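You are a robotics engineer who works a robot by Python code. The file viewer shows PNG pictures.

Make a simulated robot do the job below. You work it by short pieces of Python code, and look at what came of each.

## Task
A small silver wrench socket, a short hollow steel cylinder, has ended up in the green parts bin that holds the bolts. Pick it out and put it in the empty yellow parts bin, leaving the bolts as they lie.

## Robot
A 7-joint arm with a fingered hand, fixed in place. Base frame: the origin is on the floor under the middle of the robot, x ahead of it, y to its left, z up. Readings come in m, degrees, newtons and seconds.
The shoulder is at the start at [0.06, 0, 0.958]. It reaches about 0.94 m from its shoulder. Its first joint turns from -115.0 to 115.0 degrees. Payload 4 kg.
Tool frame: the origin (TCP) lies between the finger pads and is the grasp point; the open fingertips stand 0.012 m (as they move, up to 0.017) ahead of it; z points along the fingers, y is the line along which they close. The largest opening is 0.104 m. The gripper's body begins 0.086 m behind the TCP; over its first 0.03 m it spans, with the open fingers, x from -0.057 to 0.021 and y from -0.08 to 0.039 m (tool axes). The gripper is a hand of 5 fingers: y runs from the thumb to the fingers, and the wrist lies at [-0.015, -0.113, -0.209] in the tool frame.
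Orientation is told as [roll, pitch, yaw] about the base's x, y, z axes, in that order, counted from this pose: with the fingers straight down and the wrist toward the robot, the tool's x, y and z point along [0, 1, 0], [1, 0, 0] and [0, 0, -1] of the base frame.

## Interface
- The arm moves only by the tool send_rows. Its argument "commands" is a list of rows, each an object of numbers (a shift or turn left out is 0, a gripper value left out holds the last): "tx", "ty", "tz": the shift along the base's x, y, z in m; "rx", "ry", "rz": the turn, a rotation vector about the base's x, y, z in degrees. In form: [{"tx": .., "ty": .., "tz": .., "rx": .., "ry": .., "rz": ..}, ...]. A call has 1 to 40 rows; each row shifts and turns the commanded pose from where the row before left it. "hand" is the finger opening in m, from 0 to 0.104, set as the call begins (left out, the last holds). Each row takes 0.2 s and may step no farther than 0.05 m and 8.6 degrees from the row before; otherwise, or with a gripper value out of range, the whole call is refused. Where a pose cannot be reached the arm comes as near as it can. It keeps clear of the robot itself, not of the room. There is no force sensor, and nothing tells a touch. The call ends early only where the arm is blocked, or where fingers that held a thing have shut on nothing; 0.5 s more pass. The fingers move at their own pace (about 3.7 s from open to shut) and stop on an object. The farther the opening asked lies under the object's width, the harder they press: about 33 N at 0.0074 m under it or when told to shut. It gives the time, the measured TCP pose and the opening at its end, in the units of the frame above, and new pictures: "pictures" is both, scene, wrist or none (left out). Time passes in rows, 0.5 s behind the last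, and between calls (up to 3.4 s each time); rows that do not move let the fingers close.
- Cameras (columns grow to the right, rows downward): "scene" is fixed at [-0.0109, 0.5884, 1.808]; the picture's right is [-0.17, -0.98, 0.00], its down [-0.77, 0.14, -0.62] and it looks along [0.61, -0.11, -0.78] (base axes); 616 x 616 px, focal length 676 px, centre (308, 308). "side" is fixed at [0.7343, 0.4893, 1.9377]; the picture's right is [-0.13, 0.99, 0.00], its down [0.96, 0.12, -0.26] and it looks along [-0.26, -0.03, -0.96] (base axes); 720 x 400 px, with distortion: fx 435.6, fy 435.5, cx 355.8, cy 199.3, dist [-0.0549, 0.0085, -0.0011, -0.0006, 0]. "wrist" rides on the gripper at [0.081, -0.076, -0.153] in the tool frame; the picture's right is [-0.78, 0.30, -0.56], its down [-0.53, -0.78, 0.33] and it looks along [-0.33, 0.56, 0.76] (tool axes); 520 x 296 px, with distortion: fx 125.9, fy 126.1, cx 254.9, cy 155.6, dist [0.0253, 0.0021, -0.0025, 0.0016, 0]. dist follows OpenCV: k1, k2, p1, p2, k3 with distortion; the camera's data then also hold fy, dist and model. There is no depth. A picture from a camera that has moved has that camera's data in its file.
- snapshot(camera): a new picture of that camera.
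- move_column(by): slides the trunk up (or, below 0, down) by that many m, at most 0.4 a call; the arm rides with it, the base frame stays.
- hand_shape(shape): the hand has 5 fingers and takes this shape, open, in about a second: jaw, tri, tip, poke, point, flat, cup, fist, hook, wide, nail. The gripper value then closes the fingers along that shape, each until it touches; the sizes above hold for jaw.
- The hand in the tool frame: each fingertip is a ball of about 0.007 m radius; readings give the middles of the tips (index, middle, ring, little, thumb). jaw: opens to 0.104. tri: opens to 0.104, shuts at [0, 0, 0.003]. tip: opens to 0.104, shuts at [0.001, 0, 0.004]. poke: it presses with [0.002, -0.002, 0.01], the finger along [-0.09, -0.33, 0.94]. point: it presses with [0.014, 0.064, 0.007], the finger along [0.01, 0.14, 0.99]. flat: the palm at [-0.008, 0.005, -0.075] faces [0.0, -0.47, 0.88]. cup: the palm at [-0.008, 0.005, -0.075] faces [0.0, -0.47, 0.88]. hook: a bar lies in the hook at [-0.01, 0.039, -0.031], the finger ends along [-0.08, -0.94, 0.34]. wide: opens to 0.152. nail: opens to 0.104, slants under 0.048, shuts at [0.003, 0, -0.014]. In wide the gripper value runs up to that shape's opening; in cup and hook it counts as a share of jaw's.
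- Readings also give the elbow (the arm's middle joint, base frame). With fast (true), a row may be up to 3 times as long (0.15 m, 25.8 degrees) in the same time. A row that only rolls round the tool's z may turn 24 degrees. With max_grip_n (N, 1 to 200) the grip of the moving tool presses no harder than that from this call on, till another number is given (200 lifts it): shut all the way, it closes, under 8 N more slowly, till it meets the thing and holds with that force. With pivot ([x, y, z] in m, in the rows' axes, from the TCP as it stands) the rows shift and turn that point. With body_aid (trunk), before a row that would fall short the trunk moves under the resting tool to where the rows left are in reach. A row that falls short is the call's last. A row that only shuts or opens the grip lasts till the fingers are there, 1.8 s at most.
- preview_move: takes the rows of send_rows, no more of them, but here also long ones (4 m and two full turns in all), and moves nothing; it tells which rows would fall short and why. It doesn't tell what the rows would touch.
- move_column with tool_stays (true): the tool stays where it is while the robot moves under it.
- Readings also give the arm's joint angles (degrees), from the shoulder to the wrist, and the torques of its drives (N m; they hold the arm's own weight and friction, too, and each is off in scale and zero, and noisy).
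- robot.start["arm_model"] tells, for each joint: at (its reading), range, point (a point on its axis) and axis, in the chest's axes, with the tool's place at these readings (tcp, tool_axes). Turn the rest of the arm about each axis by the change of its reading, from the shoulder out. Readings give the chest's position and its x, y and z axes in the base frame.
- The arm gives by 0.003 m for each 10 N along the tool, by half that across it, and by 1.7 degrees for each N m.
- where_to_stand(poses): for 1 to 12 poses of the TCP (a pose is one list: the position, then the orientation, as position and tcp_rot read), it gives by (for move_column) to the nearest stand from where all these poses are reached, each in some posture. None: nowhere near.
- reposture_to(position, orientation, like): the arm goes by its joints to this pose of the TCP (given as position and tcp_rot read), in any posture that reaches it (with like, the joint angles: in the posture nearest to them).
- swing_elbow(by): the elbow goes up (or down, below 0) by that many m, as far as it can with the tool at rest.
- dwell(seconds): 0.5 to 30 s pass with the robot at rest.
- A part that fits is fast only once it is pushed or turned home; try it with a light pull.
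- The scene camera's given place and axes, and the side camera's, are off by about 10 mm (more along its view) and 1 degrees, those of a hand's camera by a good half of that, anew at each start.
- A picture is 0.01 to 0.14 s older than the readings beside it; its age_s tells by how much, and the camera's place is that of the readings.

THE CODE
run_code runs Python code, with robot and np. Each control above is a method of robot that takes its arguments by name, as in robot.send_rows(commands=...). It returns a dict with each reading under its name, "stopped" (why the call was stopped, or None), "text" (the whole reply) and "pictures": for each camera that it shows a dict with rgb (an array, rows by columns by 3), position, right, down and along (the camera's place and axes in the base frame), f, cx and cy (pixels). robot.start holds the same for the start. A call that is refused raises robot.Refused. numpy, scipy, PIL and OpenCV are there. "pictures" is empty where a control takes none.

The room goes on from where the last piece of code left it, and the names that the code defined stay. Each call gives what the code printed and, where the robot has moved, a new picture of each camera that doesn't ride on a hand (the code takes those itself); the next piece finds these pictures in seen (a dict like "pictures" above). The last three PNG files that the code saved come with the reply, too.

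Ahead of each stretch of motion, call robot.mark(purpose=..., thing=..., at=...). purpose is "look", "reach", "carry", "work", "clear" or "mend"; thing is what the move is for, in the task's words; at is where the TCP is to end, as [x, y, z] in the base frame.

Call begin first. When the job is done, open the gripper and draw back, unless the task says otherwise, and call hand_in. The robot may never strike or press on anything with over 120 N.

Request:
begin()

```text
The code runs in /workdir/runs/start0.
time_s: 0.0
position: [0.4865, 0.2371, 1.3259]
tcp_rot: [-0.2, 0.0, 0.0]
opening: 0.1037
shape: jaw
fingertips: [[0.0054, 0.0581, 0.0032], [-0.0104, 0.059, 0.0038], [-0.0279, 0.059, -0.0007], [-0.0437, 0.0573, -0.0187], [0.0001, -0.0594, 0.0014]]
joint angles: [-31.4, 25.4, 15.4, 16.6, -32.5, 106.4, 25.2]
joint torques: [0.35, -14.36, 0.79, -5.1, -0.1, -0.91, -0.07]
elbow: [0.1862, 0.0761, 1.2743]
trunk travel left (down, up): [-0.538, 0.452]
chest position: [0.0016, 0.0007, 0.9585]
chest axes: [[1.0, 0.0, -0.0011], [0.0, 1.0, -0.0014], [0.0011, 0.0014, 1.0]]
at 0 s; pictures: scene, side
```

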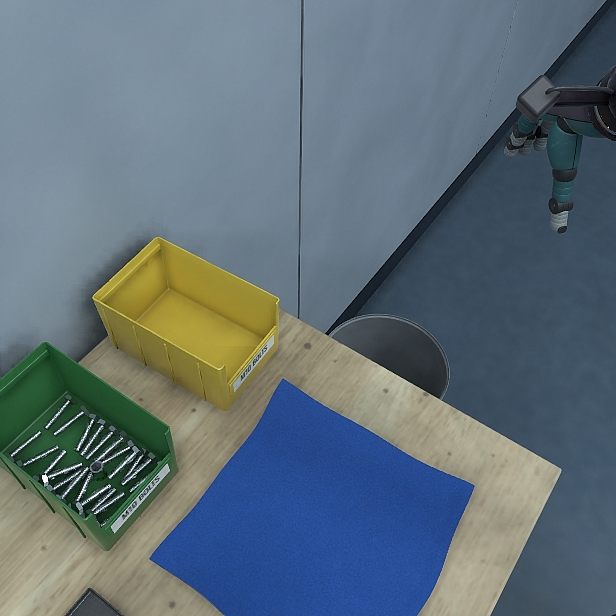

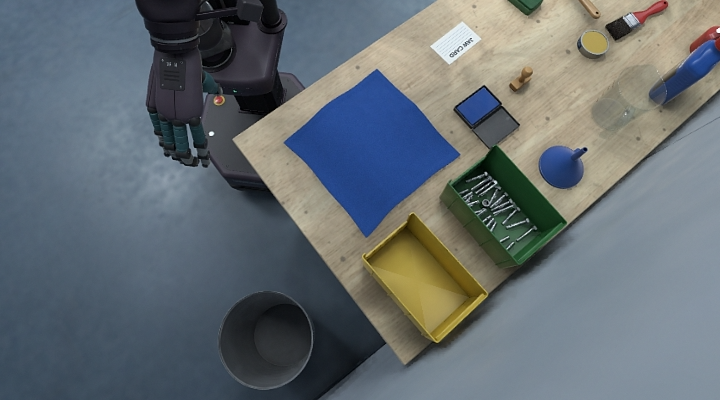

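```python
import numpy as np, cv2
from PIL import Image
S=robot.start
print(S.keys())
print(S['text'])
print(S['arm_model'])
for k,p in S['pictures'].items():
    print(k,{a:b for a,b in p.items() if a!='rgb'})
def crop(p,box,s,name):
    im=Image.fromarray(p['rgb'] if isinstance(p,dict) else p).crop(box)
    im=im.resize((im.width*s,im.height*s),Image.BICUBIC); im.save(name)
crop(S['pictures']['scene'],(0,330,200,560),5,'a.png')
crop(S['pictures']['side'],(430,135,580,280),7,'b.png')
w=robot.snapshot(camera='wrist')
print({a:b for a,b in w['pictures']['wrist'].items() if a!='rgb'})
crop(w['pictures']['wrist'],(0,0,520,296),2,'c.png')
```

```text
dict_keys(['stopped', 'text', 'time_s', 'position', 'tcp_rot', 'opening', 'shape', 'fingertips', 'joint angles', 'joint torques', 'elbow', 'trunk travel left (down, up)', 'chest position', 'chest axes', 'pictures', 'arm_model'])
time_s: 0.0
position: [0.4865, 0.2371, 1.3259]
tcp_rot: [-0.2, 0.0, 0.0]
opening: 0.1037
shape: jaw
fingertips: [[0.0054, 0.0581, 0.0032], [-0.0104, 0.059, 0.0038], [-0.0279, 0.059, -0.0007], [-0.0437, 0.0573, -0.0187], [0.0001, -0.0594, 0.0014]]
joint angles: [-31.4, 25.4, 15.4, 16.6, -32.5, 106.4, 25.2]
joint torques: [0.35, -14.36, 0.79, -5.1, -0.1, -0.91, -0.07]
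elbow: [0.1862, 0.0761, 1.2743]
trunk travel left (down, up): [-0.538, 0.452]
chest position: [0.0016, 0.0007, 0.9585]
chest axes: [[1.0, 0.0, -0.0011], [0.0, 1.0, -0.0014], [0.0011, 0.0014, 1.0]]
{'at': [-31.42, 25.37, 15.36, 16.62, -32.54, 106.36, 25.22], 'range': [[-112.0, 112.0], [-18.0, 155.0], [-147.0, 147.0], [2.0, 152.0], [-164.0, 164.0], [-115.0, 115.0], [-172.0, 172.0]], 'point': [[0.059, -0.0012, -0.0998], [0.0589, -0.0013, 0.0002], [0.0972, 0.022, 0.0951], [0.1865, 0.0764, 0.3167], [0.245, 0.1221, 0.4006], [0.3694, 0.2191, 0.5788], [0.4116, 0.2192, 0.5229]], 'axis': [[0.0011, 0.0014, -1.0], [-0.5214, 0.8533, 0.0006], [0.3646, 0.2221, 0.9043], [-0.7071, 0.6979, 0.1137], [0.5226, 0.4076, 0.7489], [-0.34, 0.9051, -0.2553], [0.603, 0.0015, -0.7977]], 'slides': [False, False, False, False, False, False, False], 'tcp': [0.4832, 0.2345, 0.3698], 'tool_axes': [[0.0, 1.0, 0.0018], [1.0, 0.0, 0.0015], [0.0015, 0.0018, -1.0]]}
scene {'position': array([-0.0109,  0.5884,  1.808 ]), 'right': array([-0.1727, -0.985 ,  0.    ]), 'down': array([-0.7716,  0.1353, -0.6216]), 'along': array([ 0.6122, -0.1074, -0.7833]), 'f': 675.5, 'cx': 308.0, 'cy': 308.0, 'age_s': 0.096}
wrist {'position': array([0.4095, 0.3199, 1.4782]), 'right': array([ 0.2971, -0.776 ,  0.5564]), 'down': array([-0.7762, -0.5356, -0.3327]), 'along': array([ 0.5562, -0.333 , -0.7614]), 'f': 125.9, 'cx': 254.9, 'cy': 155.6, 'fy': 126.1, 'dist': array([ 0.0253,  0.0021, -0.0025,  0.0016,  0.    ]), 'model': 'radial', 'age_s': 0.037}
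side {'position': array([0.7343, 0.4893, 1.9377]), 'right': array([-0.1276,  0.9918,  0.    ]), 'down': array([ 0.9571,  0.1231, -0.2621]), 'along': array([-0.26  , -0.0334, -0.965 ]), 'f': 435.6, 'cx': 355.8, 'cy': 199.3, 'fy': 435.5, 'dist': array([-0.0549,  0.0085, -0.0011, -0.0006,  0.    ]), 'model': 'radial', 'age_s': 0.094}
{'position': array([0.4095, 0.3199, 1.4782]), 'right': array([ 0.2971, -0.776 ,  0.5564]), 'down': array([-0.7762, -0.5356, -0.3327]), 'along': array([ 0.5562, -0.333 , -0.7614]), 'f': 125.9, 'cx': 254.9, 'cy': 155.6, 'fy': 126.1, 'dist': array([ 0.0253,  0.0021, -0.0025,  0.0016,  0.    ]), 'model': 'radial', 'age_s': 0.037}
at 0 s; pictures: a.png, b.png, c.png
```

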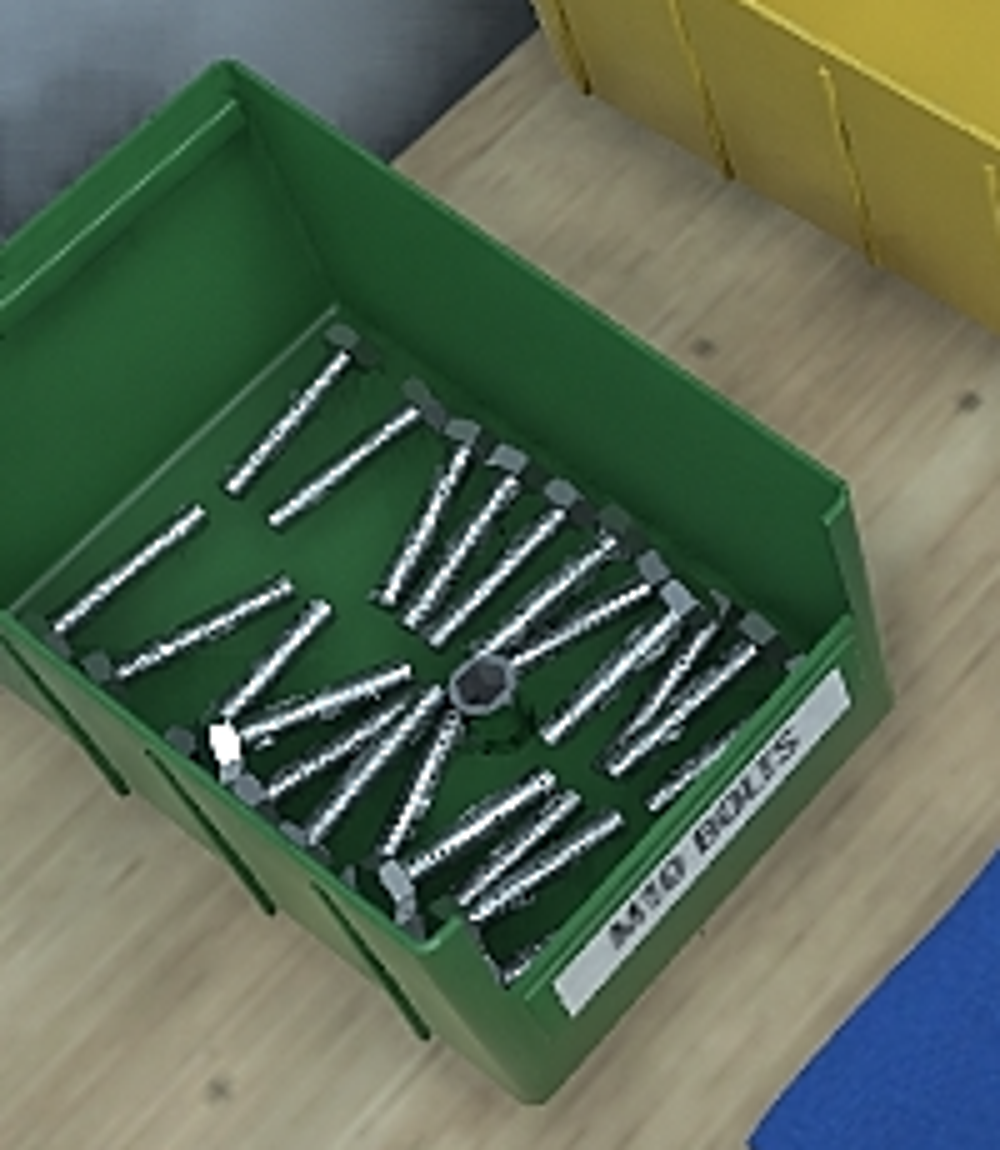

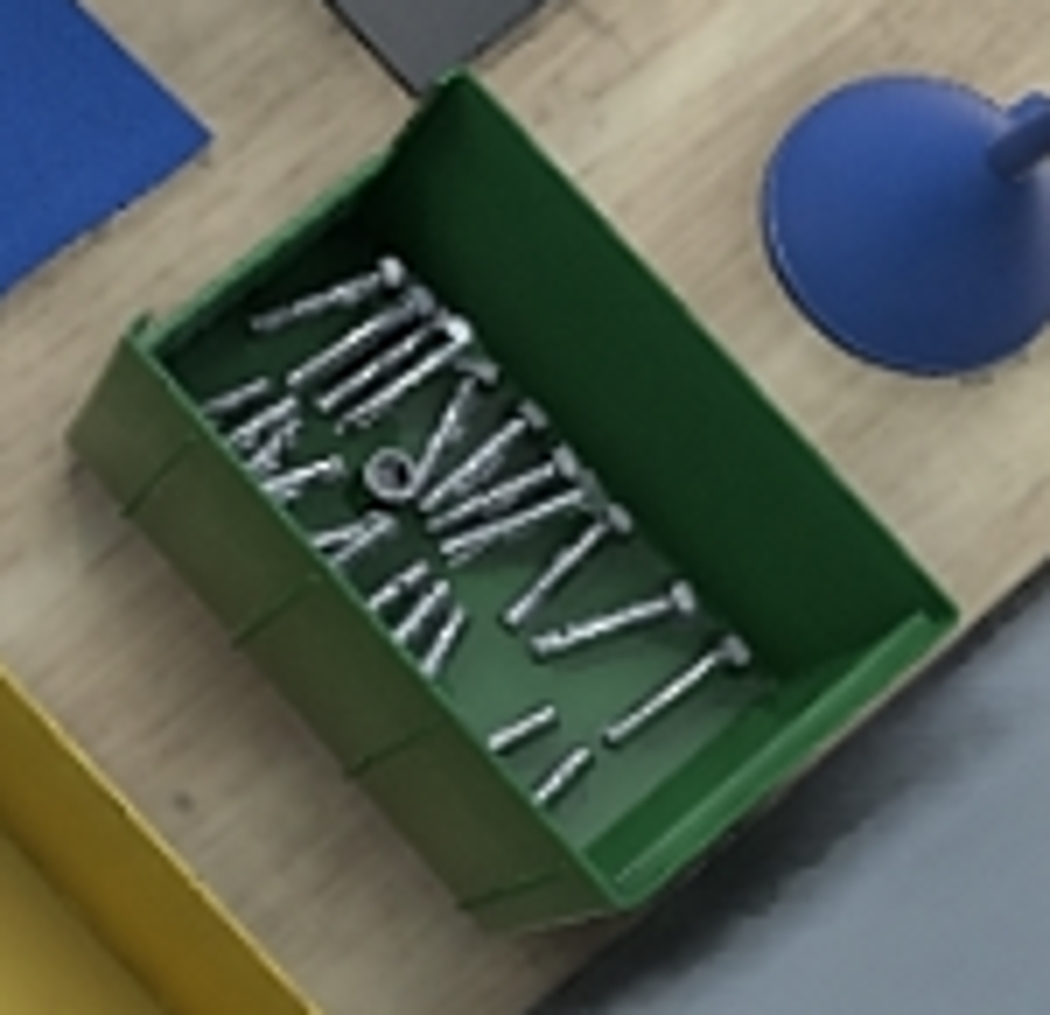

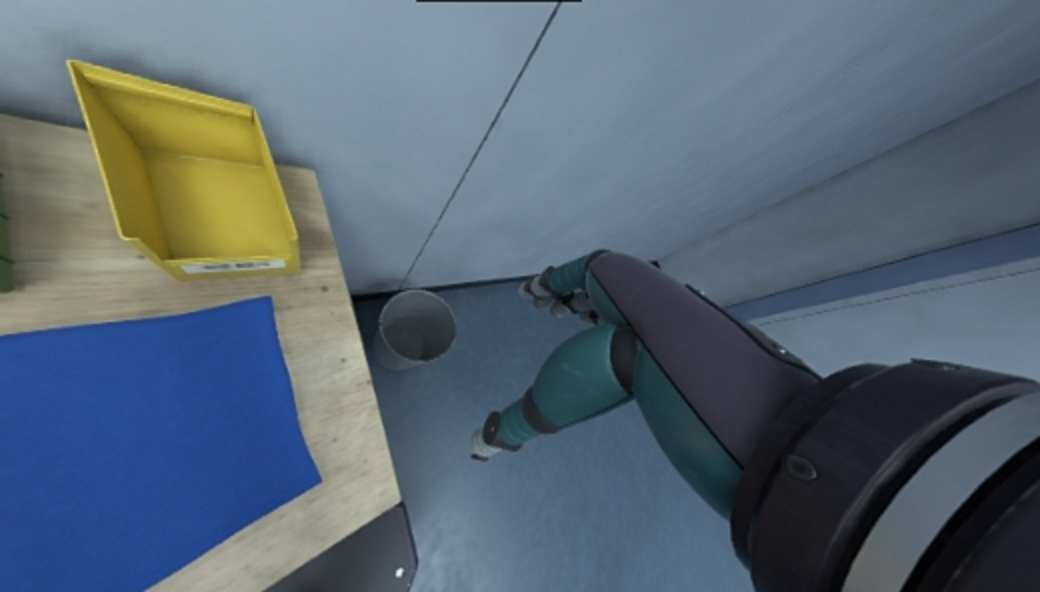

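```python
P0=S['pictures']
def KD(p):
    K=np.array([[p['f'],0,p['cx']],[0,p.get('fy',p['f']),p['cy']],[0,0,1.]])
    return K,np.array(p.get('dist',np.zeros(5)),float)
def Rm(p): return np.array([p['right'],p['down'],p['along']])
def ray(p,uv):
    K,D=KD(p)
    n=cv2.undistortPointsIter(np.array([[uv]],float),K,D,None,None,(3,100,1e-9))[0,0]
    d=Rm(p).T@np.array([n[0],n[1],1.]); return np.array(p['position']),d/np.linalg.norm(d)
def proj(p,X):
    K,D=KD(p); X=np.atleast_2d(np.array(X,float))
    Xc=(X-p['position'])@Rm(p).T
    return cv2.projectPoints(Xc,np.zeros(3),np.zeros(3),K,D)[0][:,0]
def tri(*obs):
    A=np.zeros((3,3));b=np.zeros(3);rs=[]
    for p,uv in obs:
        o,d=ray(p,uv);M=np.eye(3)-np.outer(d,d);A+=M;b+=M@o;rs.append((o,M))
    X=np.linalg.solve(A,b)
    return X,[round(float(np.linalg.norm(M@(X-o))),4) for o,M in rs]
def onz(p,uv,z):
    o,d=ray(p,uv);return o+d*(z-o[2])/d[2]
sc,sd,wr=P0['scene'],P0['side'],P0['wrist']
def A(x,y):return (x/5-.5,330+y/5-.5)
def B(x,y):return (430+x/7-.5,135+y/7-.5)
np.set_printoptions(precision=4,suppress=True)
print('socket',tri((sc,A(483,684)),(sd,B(392,473))))
print('green back right top',tri((sc,A(228,60)),(sd,B(622,905))))
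print('green front right top',tri((sc,A(846,484)),(sd,B(135,330))))
print('green front left top',tri((sc,A(425,950)),(sd,B(462,70))))
print('green front right bottom',tri((sc,A(892,705)),(sd,B(68,437))))
print('table corner',tri((sc,(561,469)),(sd,(233,140))),tri((sc,(561,469)),(sd,(233,140)),(wr,(200.5,250.5))))
print('cloth',tri((sc,(283,378)),(sd,(366,236))),tri((sc,(474,486)),(sd,(284,143))),tri((sc,(150,558)),(sd,(460,154))))
crop(sc,(80,225,300,425),5,'a.png')
crop(sd,(350,200,500,375),6,'b.png')
crop(wr,(0,15,200,165),5,'c.png')
```

```text
socket (array([0.4346, 0.7819, 0.9491]), [0.0215, 0.0215])
green back right top (array([0.5864, 0.8318, 1.0422]), [0.0212, 0.0212])
green front right top (array([0.4275, 0.6721, 1.0403]), [0.0189, 0.0189])
green front left top (array([0.3238, 0.7731, 1.0362]), [0.0205, 0.0205])
green front right bottom (array([0.4269, 0.6769, 0.9147]), [0.0214, 0.0214])
table corner (array([0.3433, 0.1375, 0.9008]), [0.0168, 0.0168]) (array([0.3426, 0.1367, 0.9012]), [0.0178, 0.0158, 0.0023])
cloth (array([0.5489, 0.5093, 0.9247]), [0.0198, 0.0198]) (array([0.337 , 0.2716, 0.9078]), [0.0177, 0.0177]) (array([0.3091, 0.7192, 0.9183]), [0.0208, 0.0208])
at 0 s; pictures: a.png, b.png, c.png
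```

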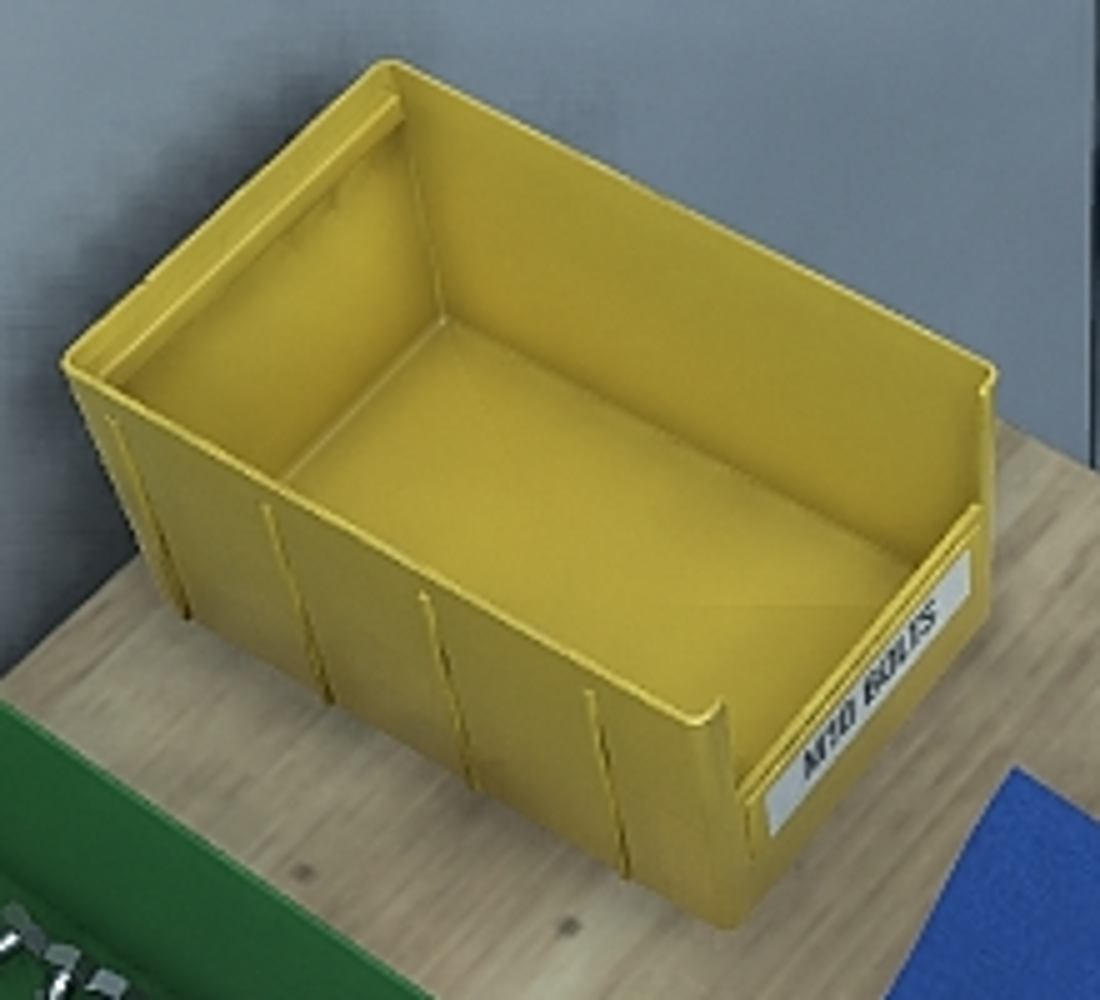

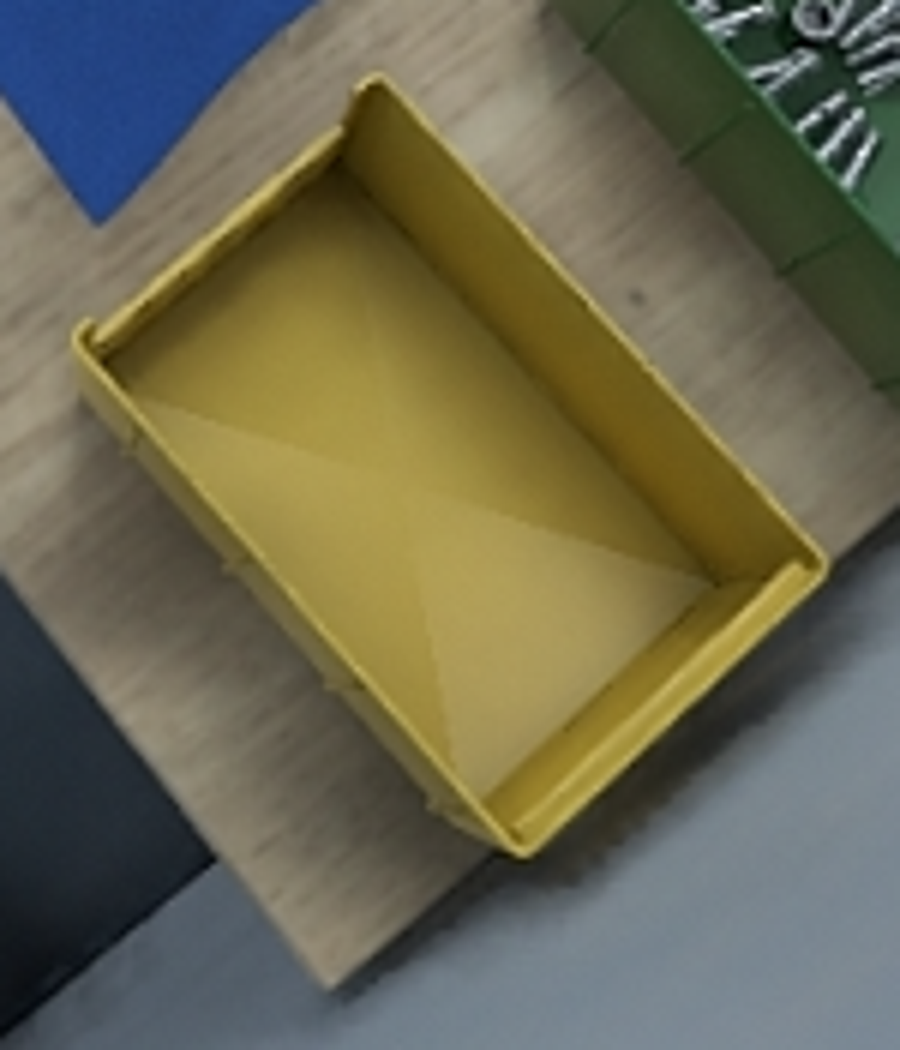

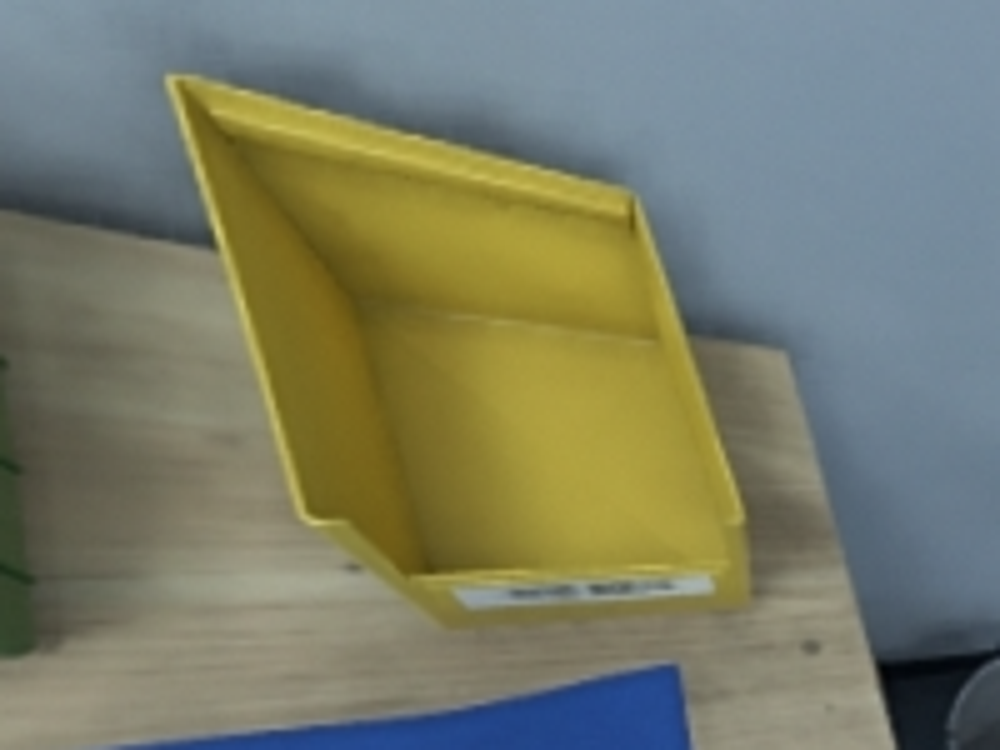

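```python
from scipy.spatial.transform import Rotation as Rot
R0=np.array([[0,1,0],[1,0,0],[0,0,-1.]]).T
def Rtool(r): return Rot.from_euler('xyz',r['tcp_rot'],degrees=True).as_matrix()@R0
def tips(r): return np.array(r['position'])+np.array(r['fingertips'])@Rtool(r).T
def cropm(p,box,s,name,pts=None,uv=None):
    im=Image.fromarray(p['rgb']).crop(box)
    im=np.array(im.resize((im.width*s,im.height*s),Image.BICUBIC))
    L=[]
    if pts is not None: L+=list(proj(p,pts))
    if uv is not None: L+=list(uv)
    for u in L:
        cv2.drawMarker(im,(int(round((u[0]+.5-box[0])*s)),int(round((u[1]+.5-box[1])*s))),(255,0,0),cv2.MARKER_CROSS,10,1)
    Image.fromarray(im).save(name)
print(tips(S))
cropm(sc,(490,60,616,250),6,'a.png',tips(S))
cropm(sd,(130,40,260,190),7,'b.png',tips(S))
cropm(wr,(130,105,330,296),5,'c.png',tips(S))
```

```text
[[0.5446 0.2425 1.3227]
 [0.5455 0.2267 1.3221]
 [0.5455 0.2092 1.3267]
 [0.5438 0.1935 1.3448]
 [0.4271 0.2372 1.3245]]
at 0 s; pictures: a.png, b.png, c.png
```

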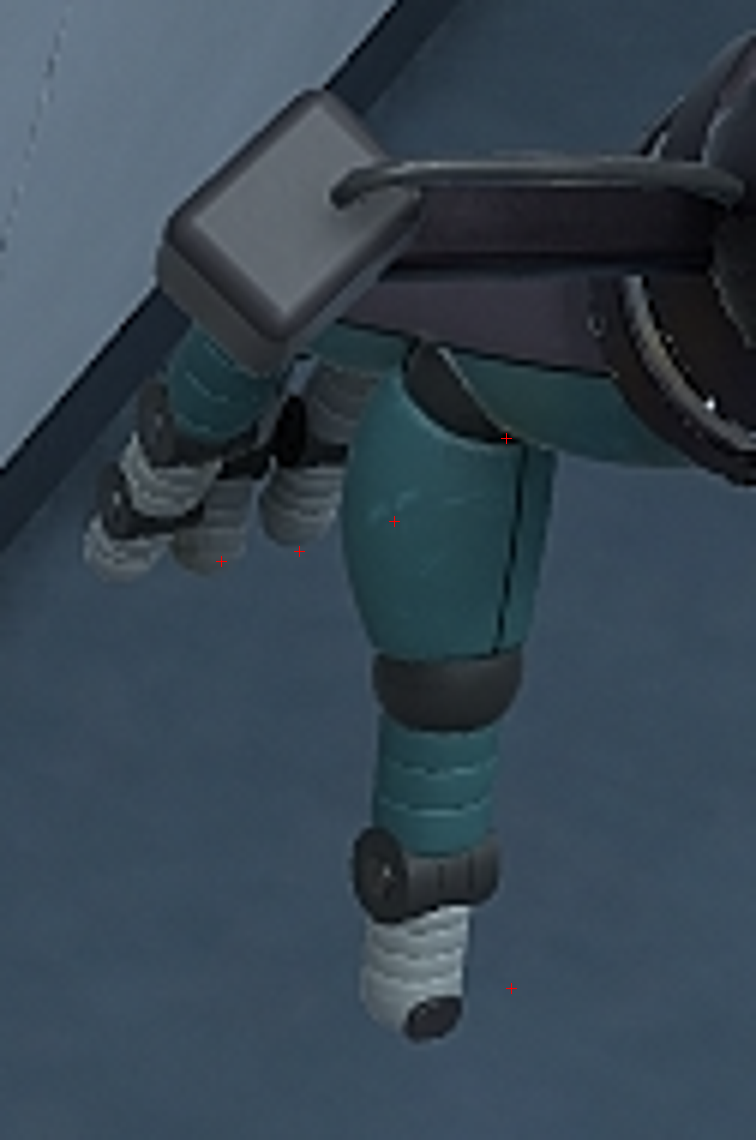

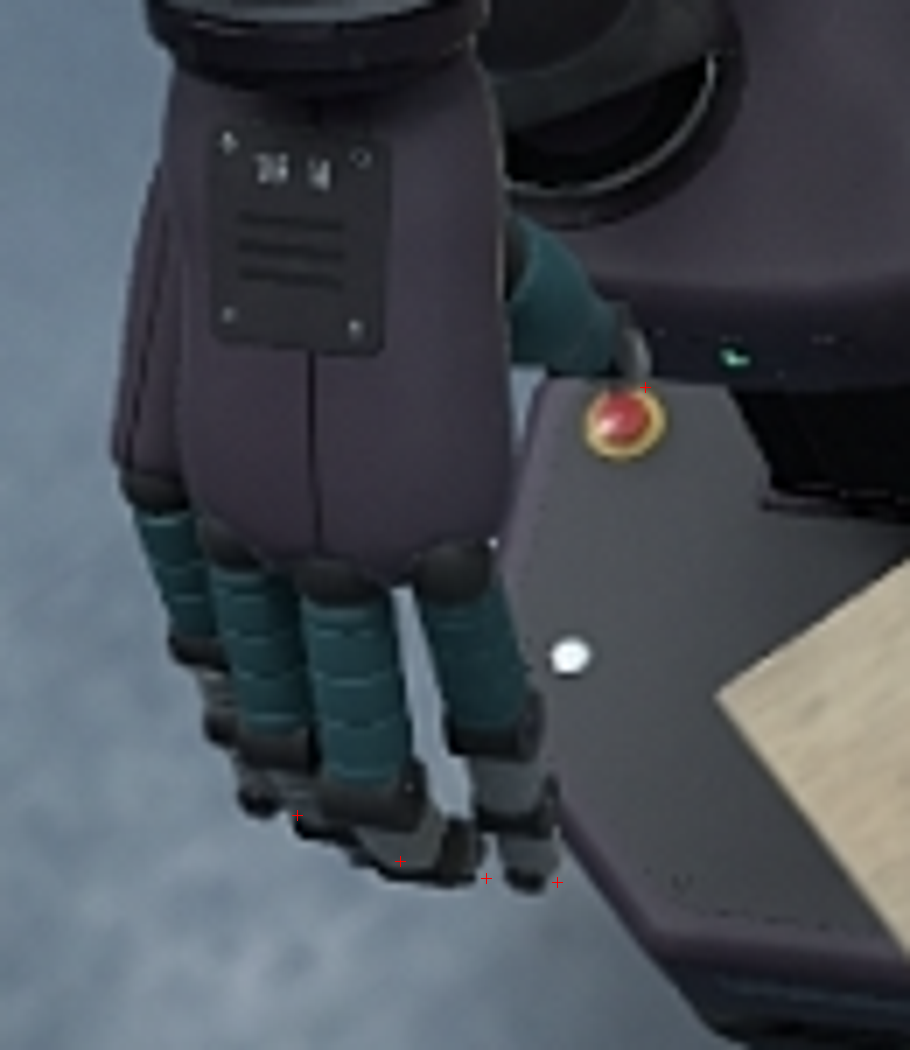

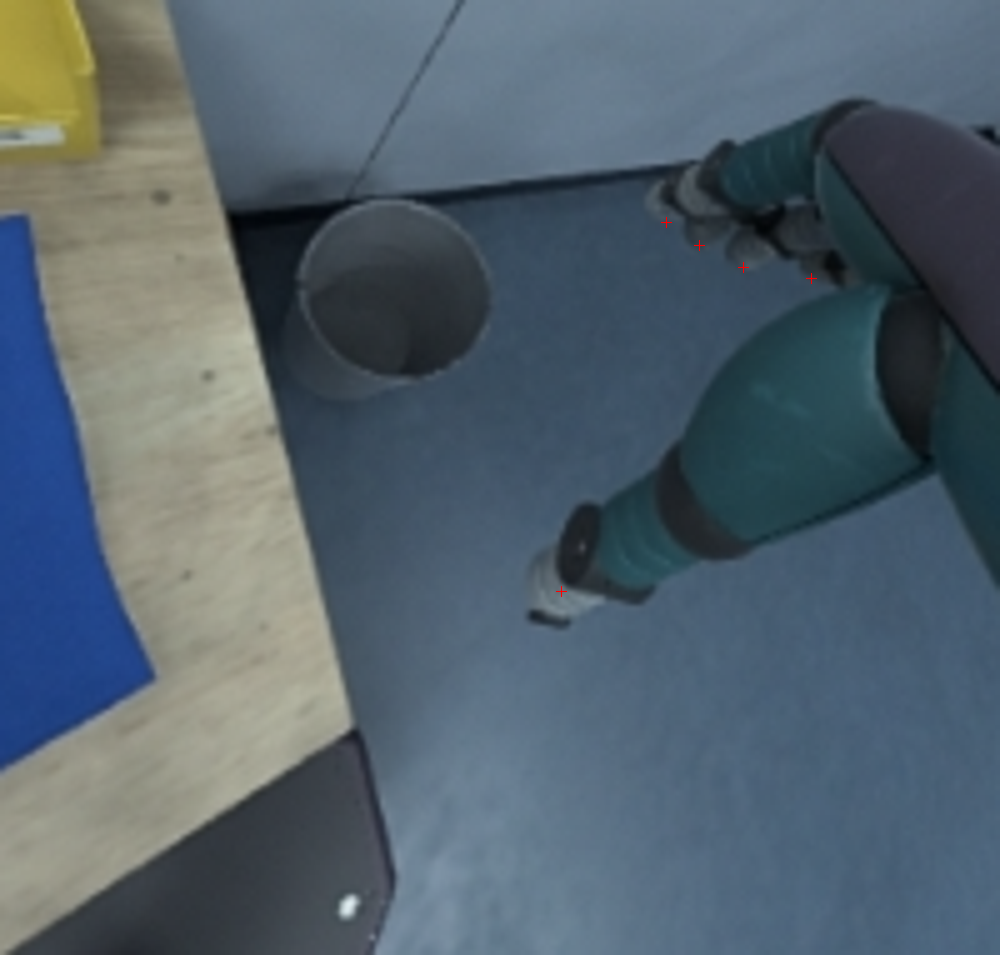

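```python
crop(sc,(260,310,580,520),4,'a.png')
crop(sd,(220,110,420,290),6,'b.png')
crop(sc,(20,480,220,616),5,'c.png')
```

```text
at 0 s; pictures: a.png, b.png, c.png
```

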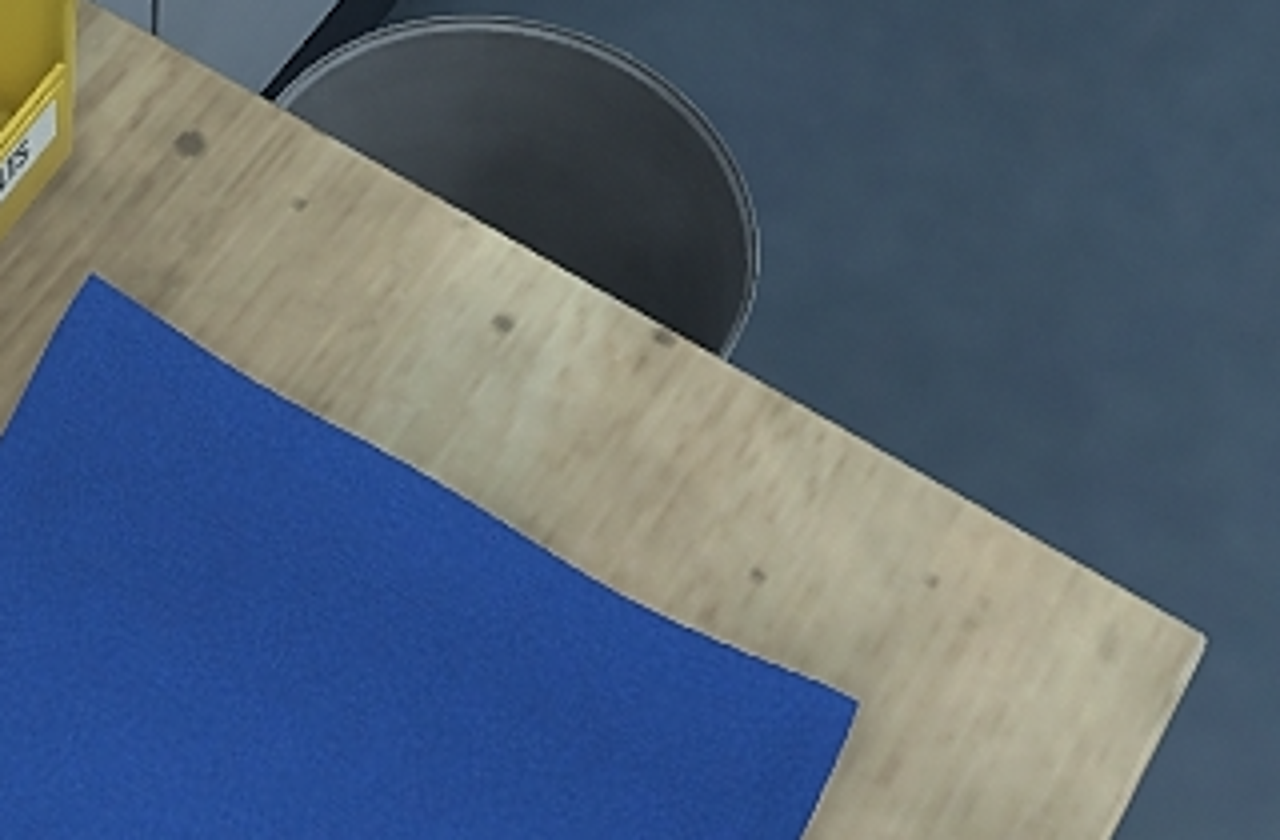

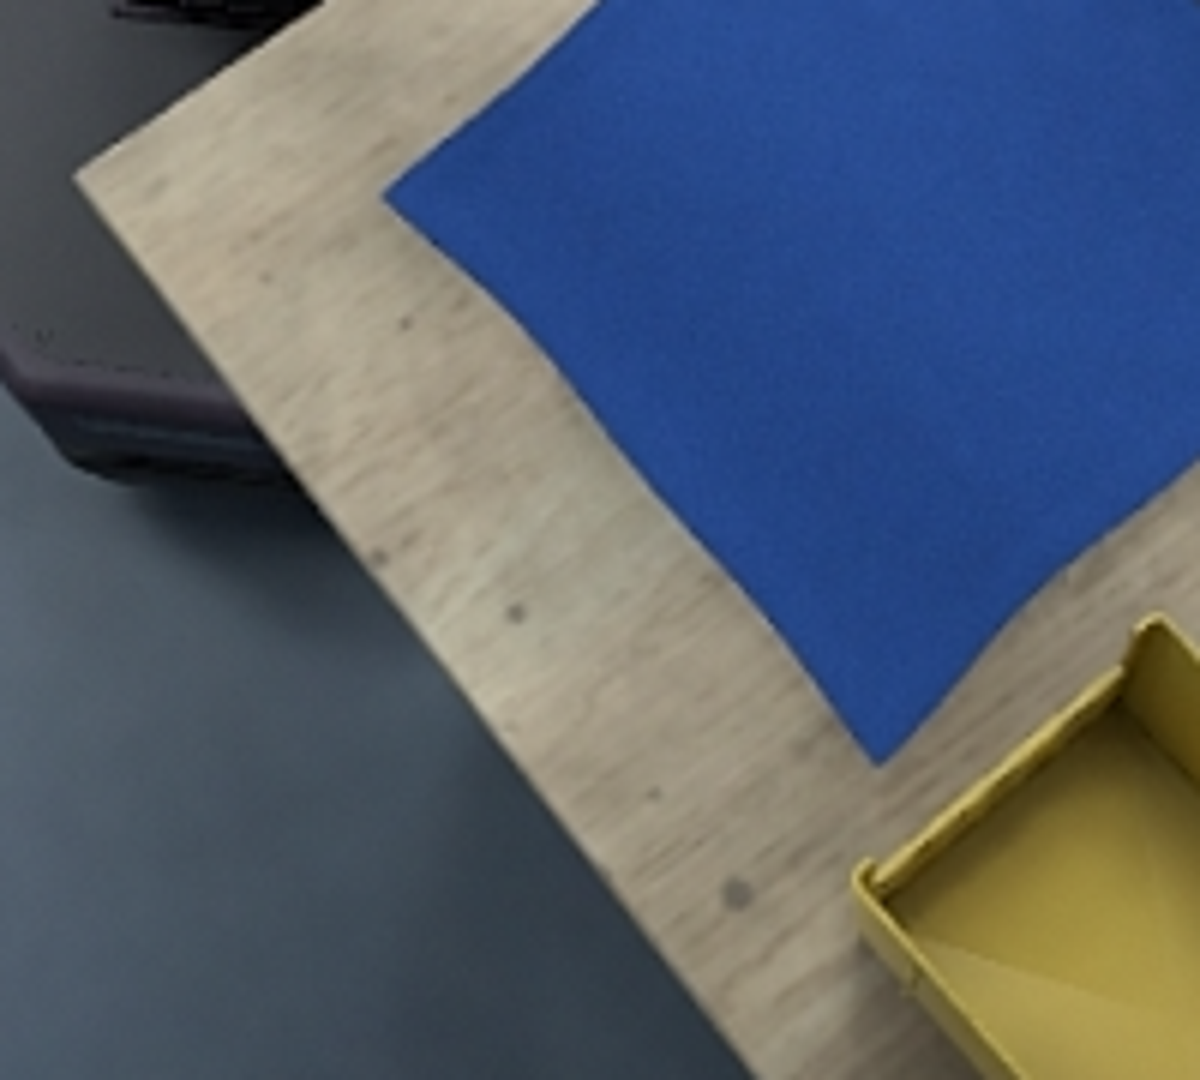

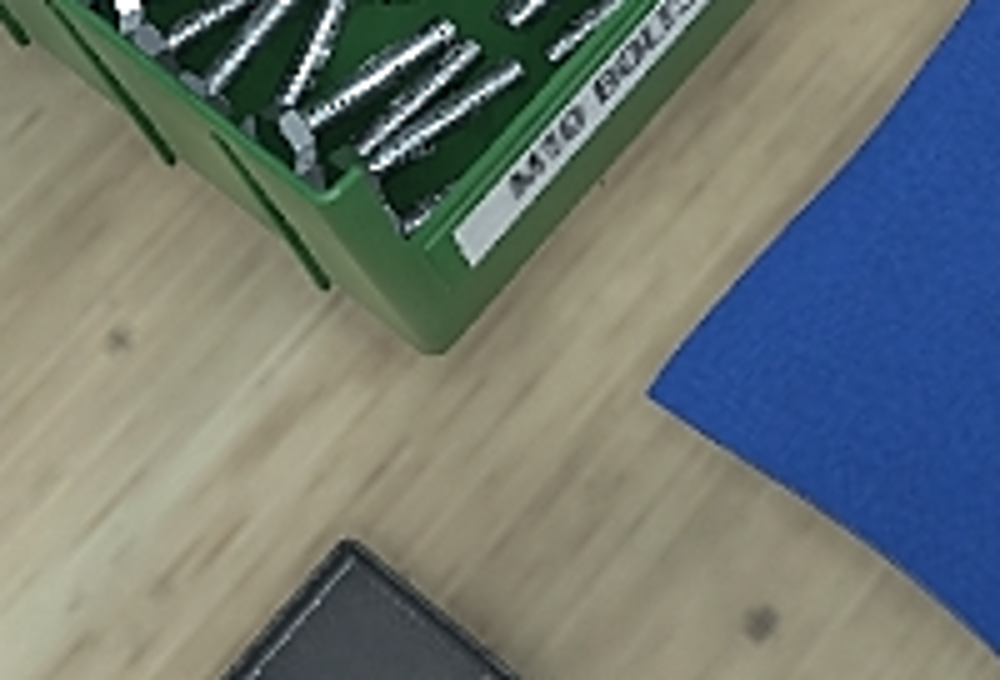

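```python
from scipy.optimize import least_squares
def mk(x0,y0,s): return lambda x,y:(x0+x/s-.5,y0+y/s-.5)
A=mk(0,330,5);B=mk(430,135,7)
A2=mk(80,225,5);B2=mk(350,200,6);C2=mk(0,15,5)
A3=mk(490,60,6);B3=mk(130,40,7);C3=mk(130,105,5)
A4=mk(260,310,4);B4=mk(220,110,6);A5=mk(20,480,5)
cams={'sc':sc,'sd':sd,'w0':wr}
obs={
'sock':{'sc':A(483,684),'sd':B(392,473)},
'gBR':{'sc':A(228,62),'sd':B(622,903)},
'gFR':{'sc':A(845,486),'sd':B(135,330)},
'gFL':{'sc':A(425,948),'sd':B(462,72)},
'yBR':{'sc':A2(390,62),'sd':B2(522,853),'w0':C2(636,193)},
'yBL':{'sc':A2(66,363),'sd':B2(824,568),'w0':C2(172,78)},
'yFL':{'sc':A2(697,722),'sd':B2(376,76),'w0':C2(307,520)},
'yFR':{'sc':A2(995,372),'sd':B2(77,335),'w0':C2(741,521)},
'tc':{'sc':A4(1207,637),'sd':B4(74,177),'w0':C3(355,728)},
'k1':{'sc':A4(190,143),'sd':B4(736,893),'w0':C3(161,197)},
'k2':{'sc':A4(503,323),'sd':B4(515,613),'w0':C3(208,376)},
'k3':{'sc':A4(758,576),'sd':B4(405,323),'w0':C3(187,575)},
'k4':{'sc':A4(932,581),'sd':B4(266,277)},
'k5':{'sc':A4(300,205),'sd':B4(654,794)},
'k6':{'sc':A2(303,872),'sd':B2(637,297)},
'k7':{'sc':A2(568,927),'w0':C2(352,568)},
'c1':{'sc':A4(92,273),'sd':B4(878,767),'w0':C2(679,663)},
'c2':{'sc':A4(859,704),'sd':B4(381,196),'w0':C3(156,679)},
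'c3':{'sc':A5(647,394),'sd':B(214,137)},
'tb':{'sd':B2(331,992),'w0':C2(788,349)},
}
table=['tc','k1','k2','k3','k4','k5','k6','k7','tb']; cloth=['c1','c2','c3']
rim=['gBR','gFR','gFL','yBR','yBL','yFL','yFR']
T0=tips(S)
known=[('sc',T0[4],A3(412,985),1.5),('sc',T0[0],A3(122,543),1.5),('sc',T0[1],A3(208,538),1.5),('sc',T0[2],A3(298,511),1.5),
('sd',T0[0],B3(528,862),1.5),
('w0',T0[4],C3(556,592),1.5),('w0',T0[0],C3(665,203),1.5),('w0',T0[1],C3(705,227),1.5),('w0',T0[2],C3(746,249),1.5)]
def adj(p,d):
    q=dict(p);R=Rm(p)
    U,_,Vt=np.linalg.svd(R);R=U@Vt
    q['position']=np.array(p['position'])+R.T@d[:3]
    R2=Rot.from_rotvec(d[3:6]).as_matrix()@R
    q['right'],q['down'],q['along']=R2;return q
def BA(verbose=True):
    names=list(obs)
    X0=np.array([tri(*[(cams[c],u) for c,u in obs[n].items()])[0] for n in names])
    x0=np.r_[np.zeros(18),0.91,1.04,X0.ravel()]
    def cs(x): return {c:adj(p,x[0:6] if c=='sc' else x[6:12] if c=='sd' else x[12:18]) for c,p in cams.items()}
    def f(x):
        C=cs(x);X=x[20:].reshape(-1,3);r=[]
        sg=np.r_[.008,.008,.015,[np.radians(.8)]*3]
        r+=list(x[:6]/sg)+list(x[6:12]/sg)+list(x[12:18]/(sg*.55))
        for n,P in zip(names,X):
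            for c,u in obs[n].items(): r+=list((proj(C[c],P)[0]-u)/.5)
            if n in table:r.append((P[2]-x[18])/.0005)
            if n in cloth:r.append((P[2]-x[18]-.002)/.002)
            if n in rim:r.append((P[2]-x[19])/.001)
        for c,P,u,s in known:r+=list((proj(C[c],P)[0]-u)/s)
        return np.array(r)
    s=least_squares(f,x0,x_scale=.01,loss='soft_l1',f_scale=2)
    x=s.x;cov=np.linalg.inv(s.jac.T@s.jac);sdv=np.sqrt(np.diag(cov))
    C=cs(x);PT=dict(zip(names,x[20:].reshape(-1,3)))
    if verbose:
        print('cost',s.cost,len(s.fun)-len(x))
        for i in range(3):print(x[6*i:6*i+3],np.degrees(x[6*i+3:6*i+6]))
        print('table,rim',x[18:20],sdv[18:20])
        for i,n in enumerate(names):print(n,PT[n],sdv[20+3*i:23+3*i],{c:np.round(proj(C[c],PT[n])[0]-u,1).tolist() for c,u in obs[n].items()})
        for c,P,u,_ in known:print(c,np.round(proj(C[c],P)[0]-u,1),end='; ')
    return C,PT,x
C,PT,xb=BA()
```

```text
cost 13.868506736580281 75
[ 0.0068 -0.0019  0.0122] [ 0.3384 -1.1363  0.4786]
[ 0.0001  0.0042 -0.0037] [ 0.1788 -0.5773 -0.3181]
[-0.      0.0036  0.0076] [ 0.5115 -0.1223  0.3131]
table,rim [0.9017 1.0249] [0.007  0.0052]
sock [0.4388 0.7766 0.9328] [0.0038 0.0065 0.0069] {'sc': [-0.1, -0.0], 'sd': [-0.2, -0.0]}
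gBR [0.5924 0.8271 1.0248] [0.0044 0.0069 0.0052] {'sc': [-0.0, -0.1], 'sd': [-0.0, -0.1]}
gFR [0.4307 0.666  1.0256] [0.0031 0.0049 0.0052] {'sc': [-0.2, 0.3], 'sd': [-0.6, 0.4]}
gFL [0.3275 0.7682 1.0245] [0.0036 0.0063 0.0053] {'sc': [-0.0, -0.2], 'sd': [-0.0, -0.3]}
yBR [0.7708 0.665  1.025 ] [0.0053 0.0051 0.0053] {'sc': [-0.0, -0.1], 'sd': [-0.3, 0.2], 'w0': [-0.6, 0.2]}
yBL [0.6632 0.7634 1.0245] [0.0046 0.0061 0.0052] {'sc': [0.1, 0.0], 'sd': [0.2, -0.4], 'w0': [0.3, -0.4]}
yFL [0.5082 0.5938 1.0249] [0.0029 0.0041 0.0052] {'sc': [0.2, -0.1], 'sd': [0.5, 0.0], 'w0': [0.0, 0.1]}
yFR [0.6149 0.4959 1.0253] [0.0033 0.0031 0.0052] {'sc': [-0.0, 0.2], 'sd': [-0.3, 0.3], 'w0': [-0.2, -0.1]}
tc [0.3394 0.1294 0.9015] [0.0026 0.0031 0.007 ] {'sc': [-0.0, -0.4], 'sd': [-0.1, -0.6], 'w0': [-0.2, 0.0]}
k1 [0.6107 0.4513 0.9018] [0.0035 0.0029 0.0071] {'sc': [0.1, 0.2], 'sd': [0.3, 0.2], 'w0': [0.3, 0.0]}
k2 [0.5079 0.3471 0.9017] [0.0026 0.0022 0.007 ] {'sc': [0.1, 0.0], 'sd': [0.3, 0.1], 'w0': [0.2, 0.1]}
k3 [0.3893 0.2819 0.9016] [0.0023 0.0022 0.007 ] {'sc': [-0.0, -0.2], 'sd': [0.1, -0.0], 'w0': [0.0, 0.3]}
k4 [0.3763 0.22   0.9017] [0.0024 0.0024 0.007 ] {'sc': [0.0, 0.0], 'sd': [0.0, 0.0]}
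k5 [0.5746 0.4133 0.9017] [0.0032 0.0026 0.0071] {'sc': [0.1, -0.1], 'sd': [0.2, -0.1]}
k6 [0.5552 0.7192 0.9017] [0.004  0.0059 0.0071] {'sc': [0.0, -0.1], 'sd': [0.1, -0.1]}
k7 [0.5225 0.6417 0.9017] [0.0035 0.005  0.007 ] {'sc': [-0.0, 0.1], 'w0': [0.1, -0.2]}
c1 [0.5541 0.5006 0.9052] [0.0032 0.0033 0.0071] {'sc': [-0.0, 0.2], 'sd': [-0.0, 0.2], 'w0': [0.1, 0.1]}
c2 [0.3349 0.2627 0.904 ] [0.0025 0.0023 0.0071] {'sc': [-0.1, 0.0], 'sd': [0.0, 0.0], 'w0': [0.2, 0.2]}
c3 [0.3115 0.7145 0.904 ] [0.0036 0.0059 0.0073] {'sc': [-0.1, 0.0], 'sd': [-0.2, 0.0]}
tb [0.8332 0.6213 0.9017] [0.0064 0.0049 0.007 ] {'sd': [-0.1, 0.0], 'w0': [-0.1, 0.0]}
sc [ 0.1 -0.4]; sc [0.8 0.7]; sc [-0.5  0. ]; sc [ 0.5 -0.3]; sd [-0.2 -0.4]; w0 [-0.2 -1.4]; w0 [0.3 0.3]; w0 [-0.9  0.4]; w0 [-0.   0.6];
at 0 s; pictures: none, as the robot has not moved
```

```python
def avg(cam,n=6):
    L=[robot.snapshot(camera=cam)['pictures'][cam] for _ in range(n)]
    q=dict(L[-1]);q['rgb']=np.mean([l['rgb'] for l in L],0).round().astype(np.uint8);return q
scA=avg('scene',4);sdA=avg('side',4)
def gam(im,g=.65):return (255*(im/255.)**g).astype(np.uint8)
crop(gam(scA['rgb']),(60,430,140,510),13,'a.png')
crop(gam(sdA['rgb']),(460,175,515,230),18,'b.png')
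print(robot.where_to_stand(poses=[[0.439,0.777,0.928,0,0,45],[0.439,0.777,1.08,0,0,45],[0.62,0.61,1.08,0,0,47],[0.62,0.61,0.928,0,0,47]])['text'])
print(robot.preview_move(commands=[dict(tx=-0.0475,ty=0.54,tz=-0.25,rz=45),dict(tz=-0.148),dict(tz=0.15),dict(tx=0.18,ty=-0.167),dict(tz=-0.15)])['text'])
```

```text
by: None
would fall short: row 1, 2, 3, 4, 5 (row 1: joint 4 at its end (1 is at the shoulder); short by 0.311 m and 23.0 degrees; no clear posture reaches the last pose from here; it does with the tool turned by [21.0, -21.0, 0.0] degrees about the base axes; with body_aid the robot looks for a place from which the rows are in reach)
fingertips at the last pose, as now bent (base frame): [[0.654, 0.655, 0.926], [0.667, 0.644, 0.925], [0.679, 0.632, 0.929], [0.688, 0.62, 0.948], [0.576, 0.568, 0.927]]
at 0 s; pictures: scene, side, a.png, b.png
```

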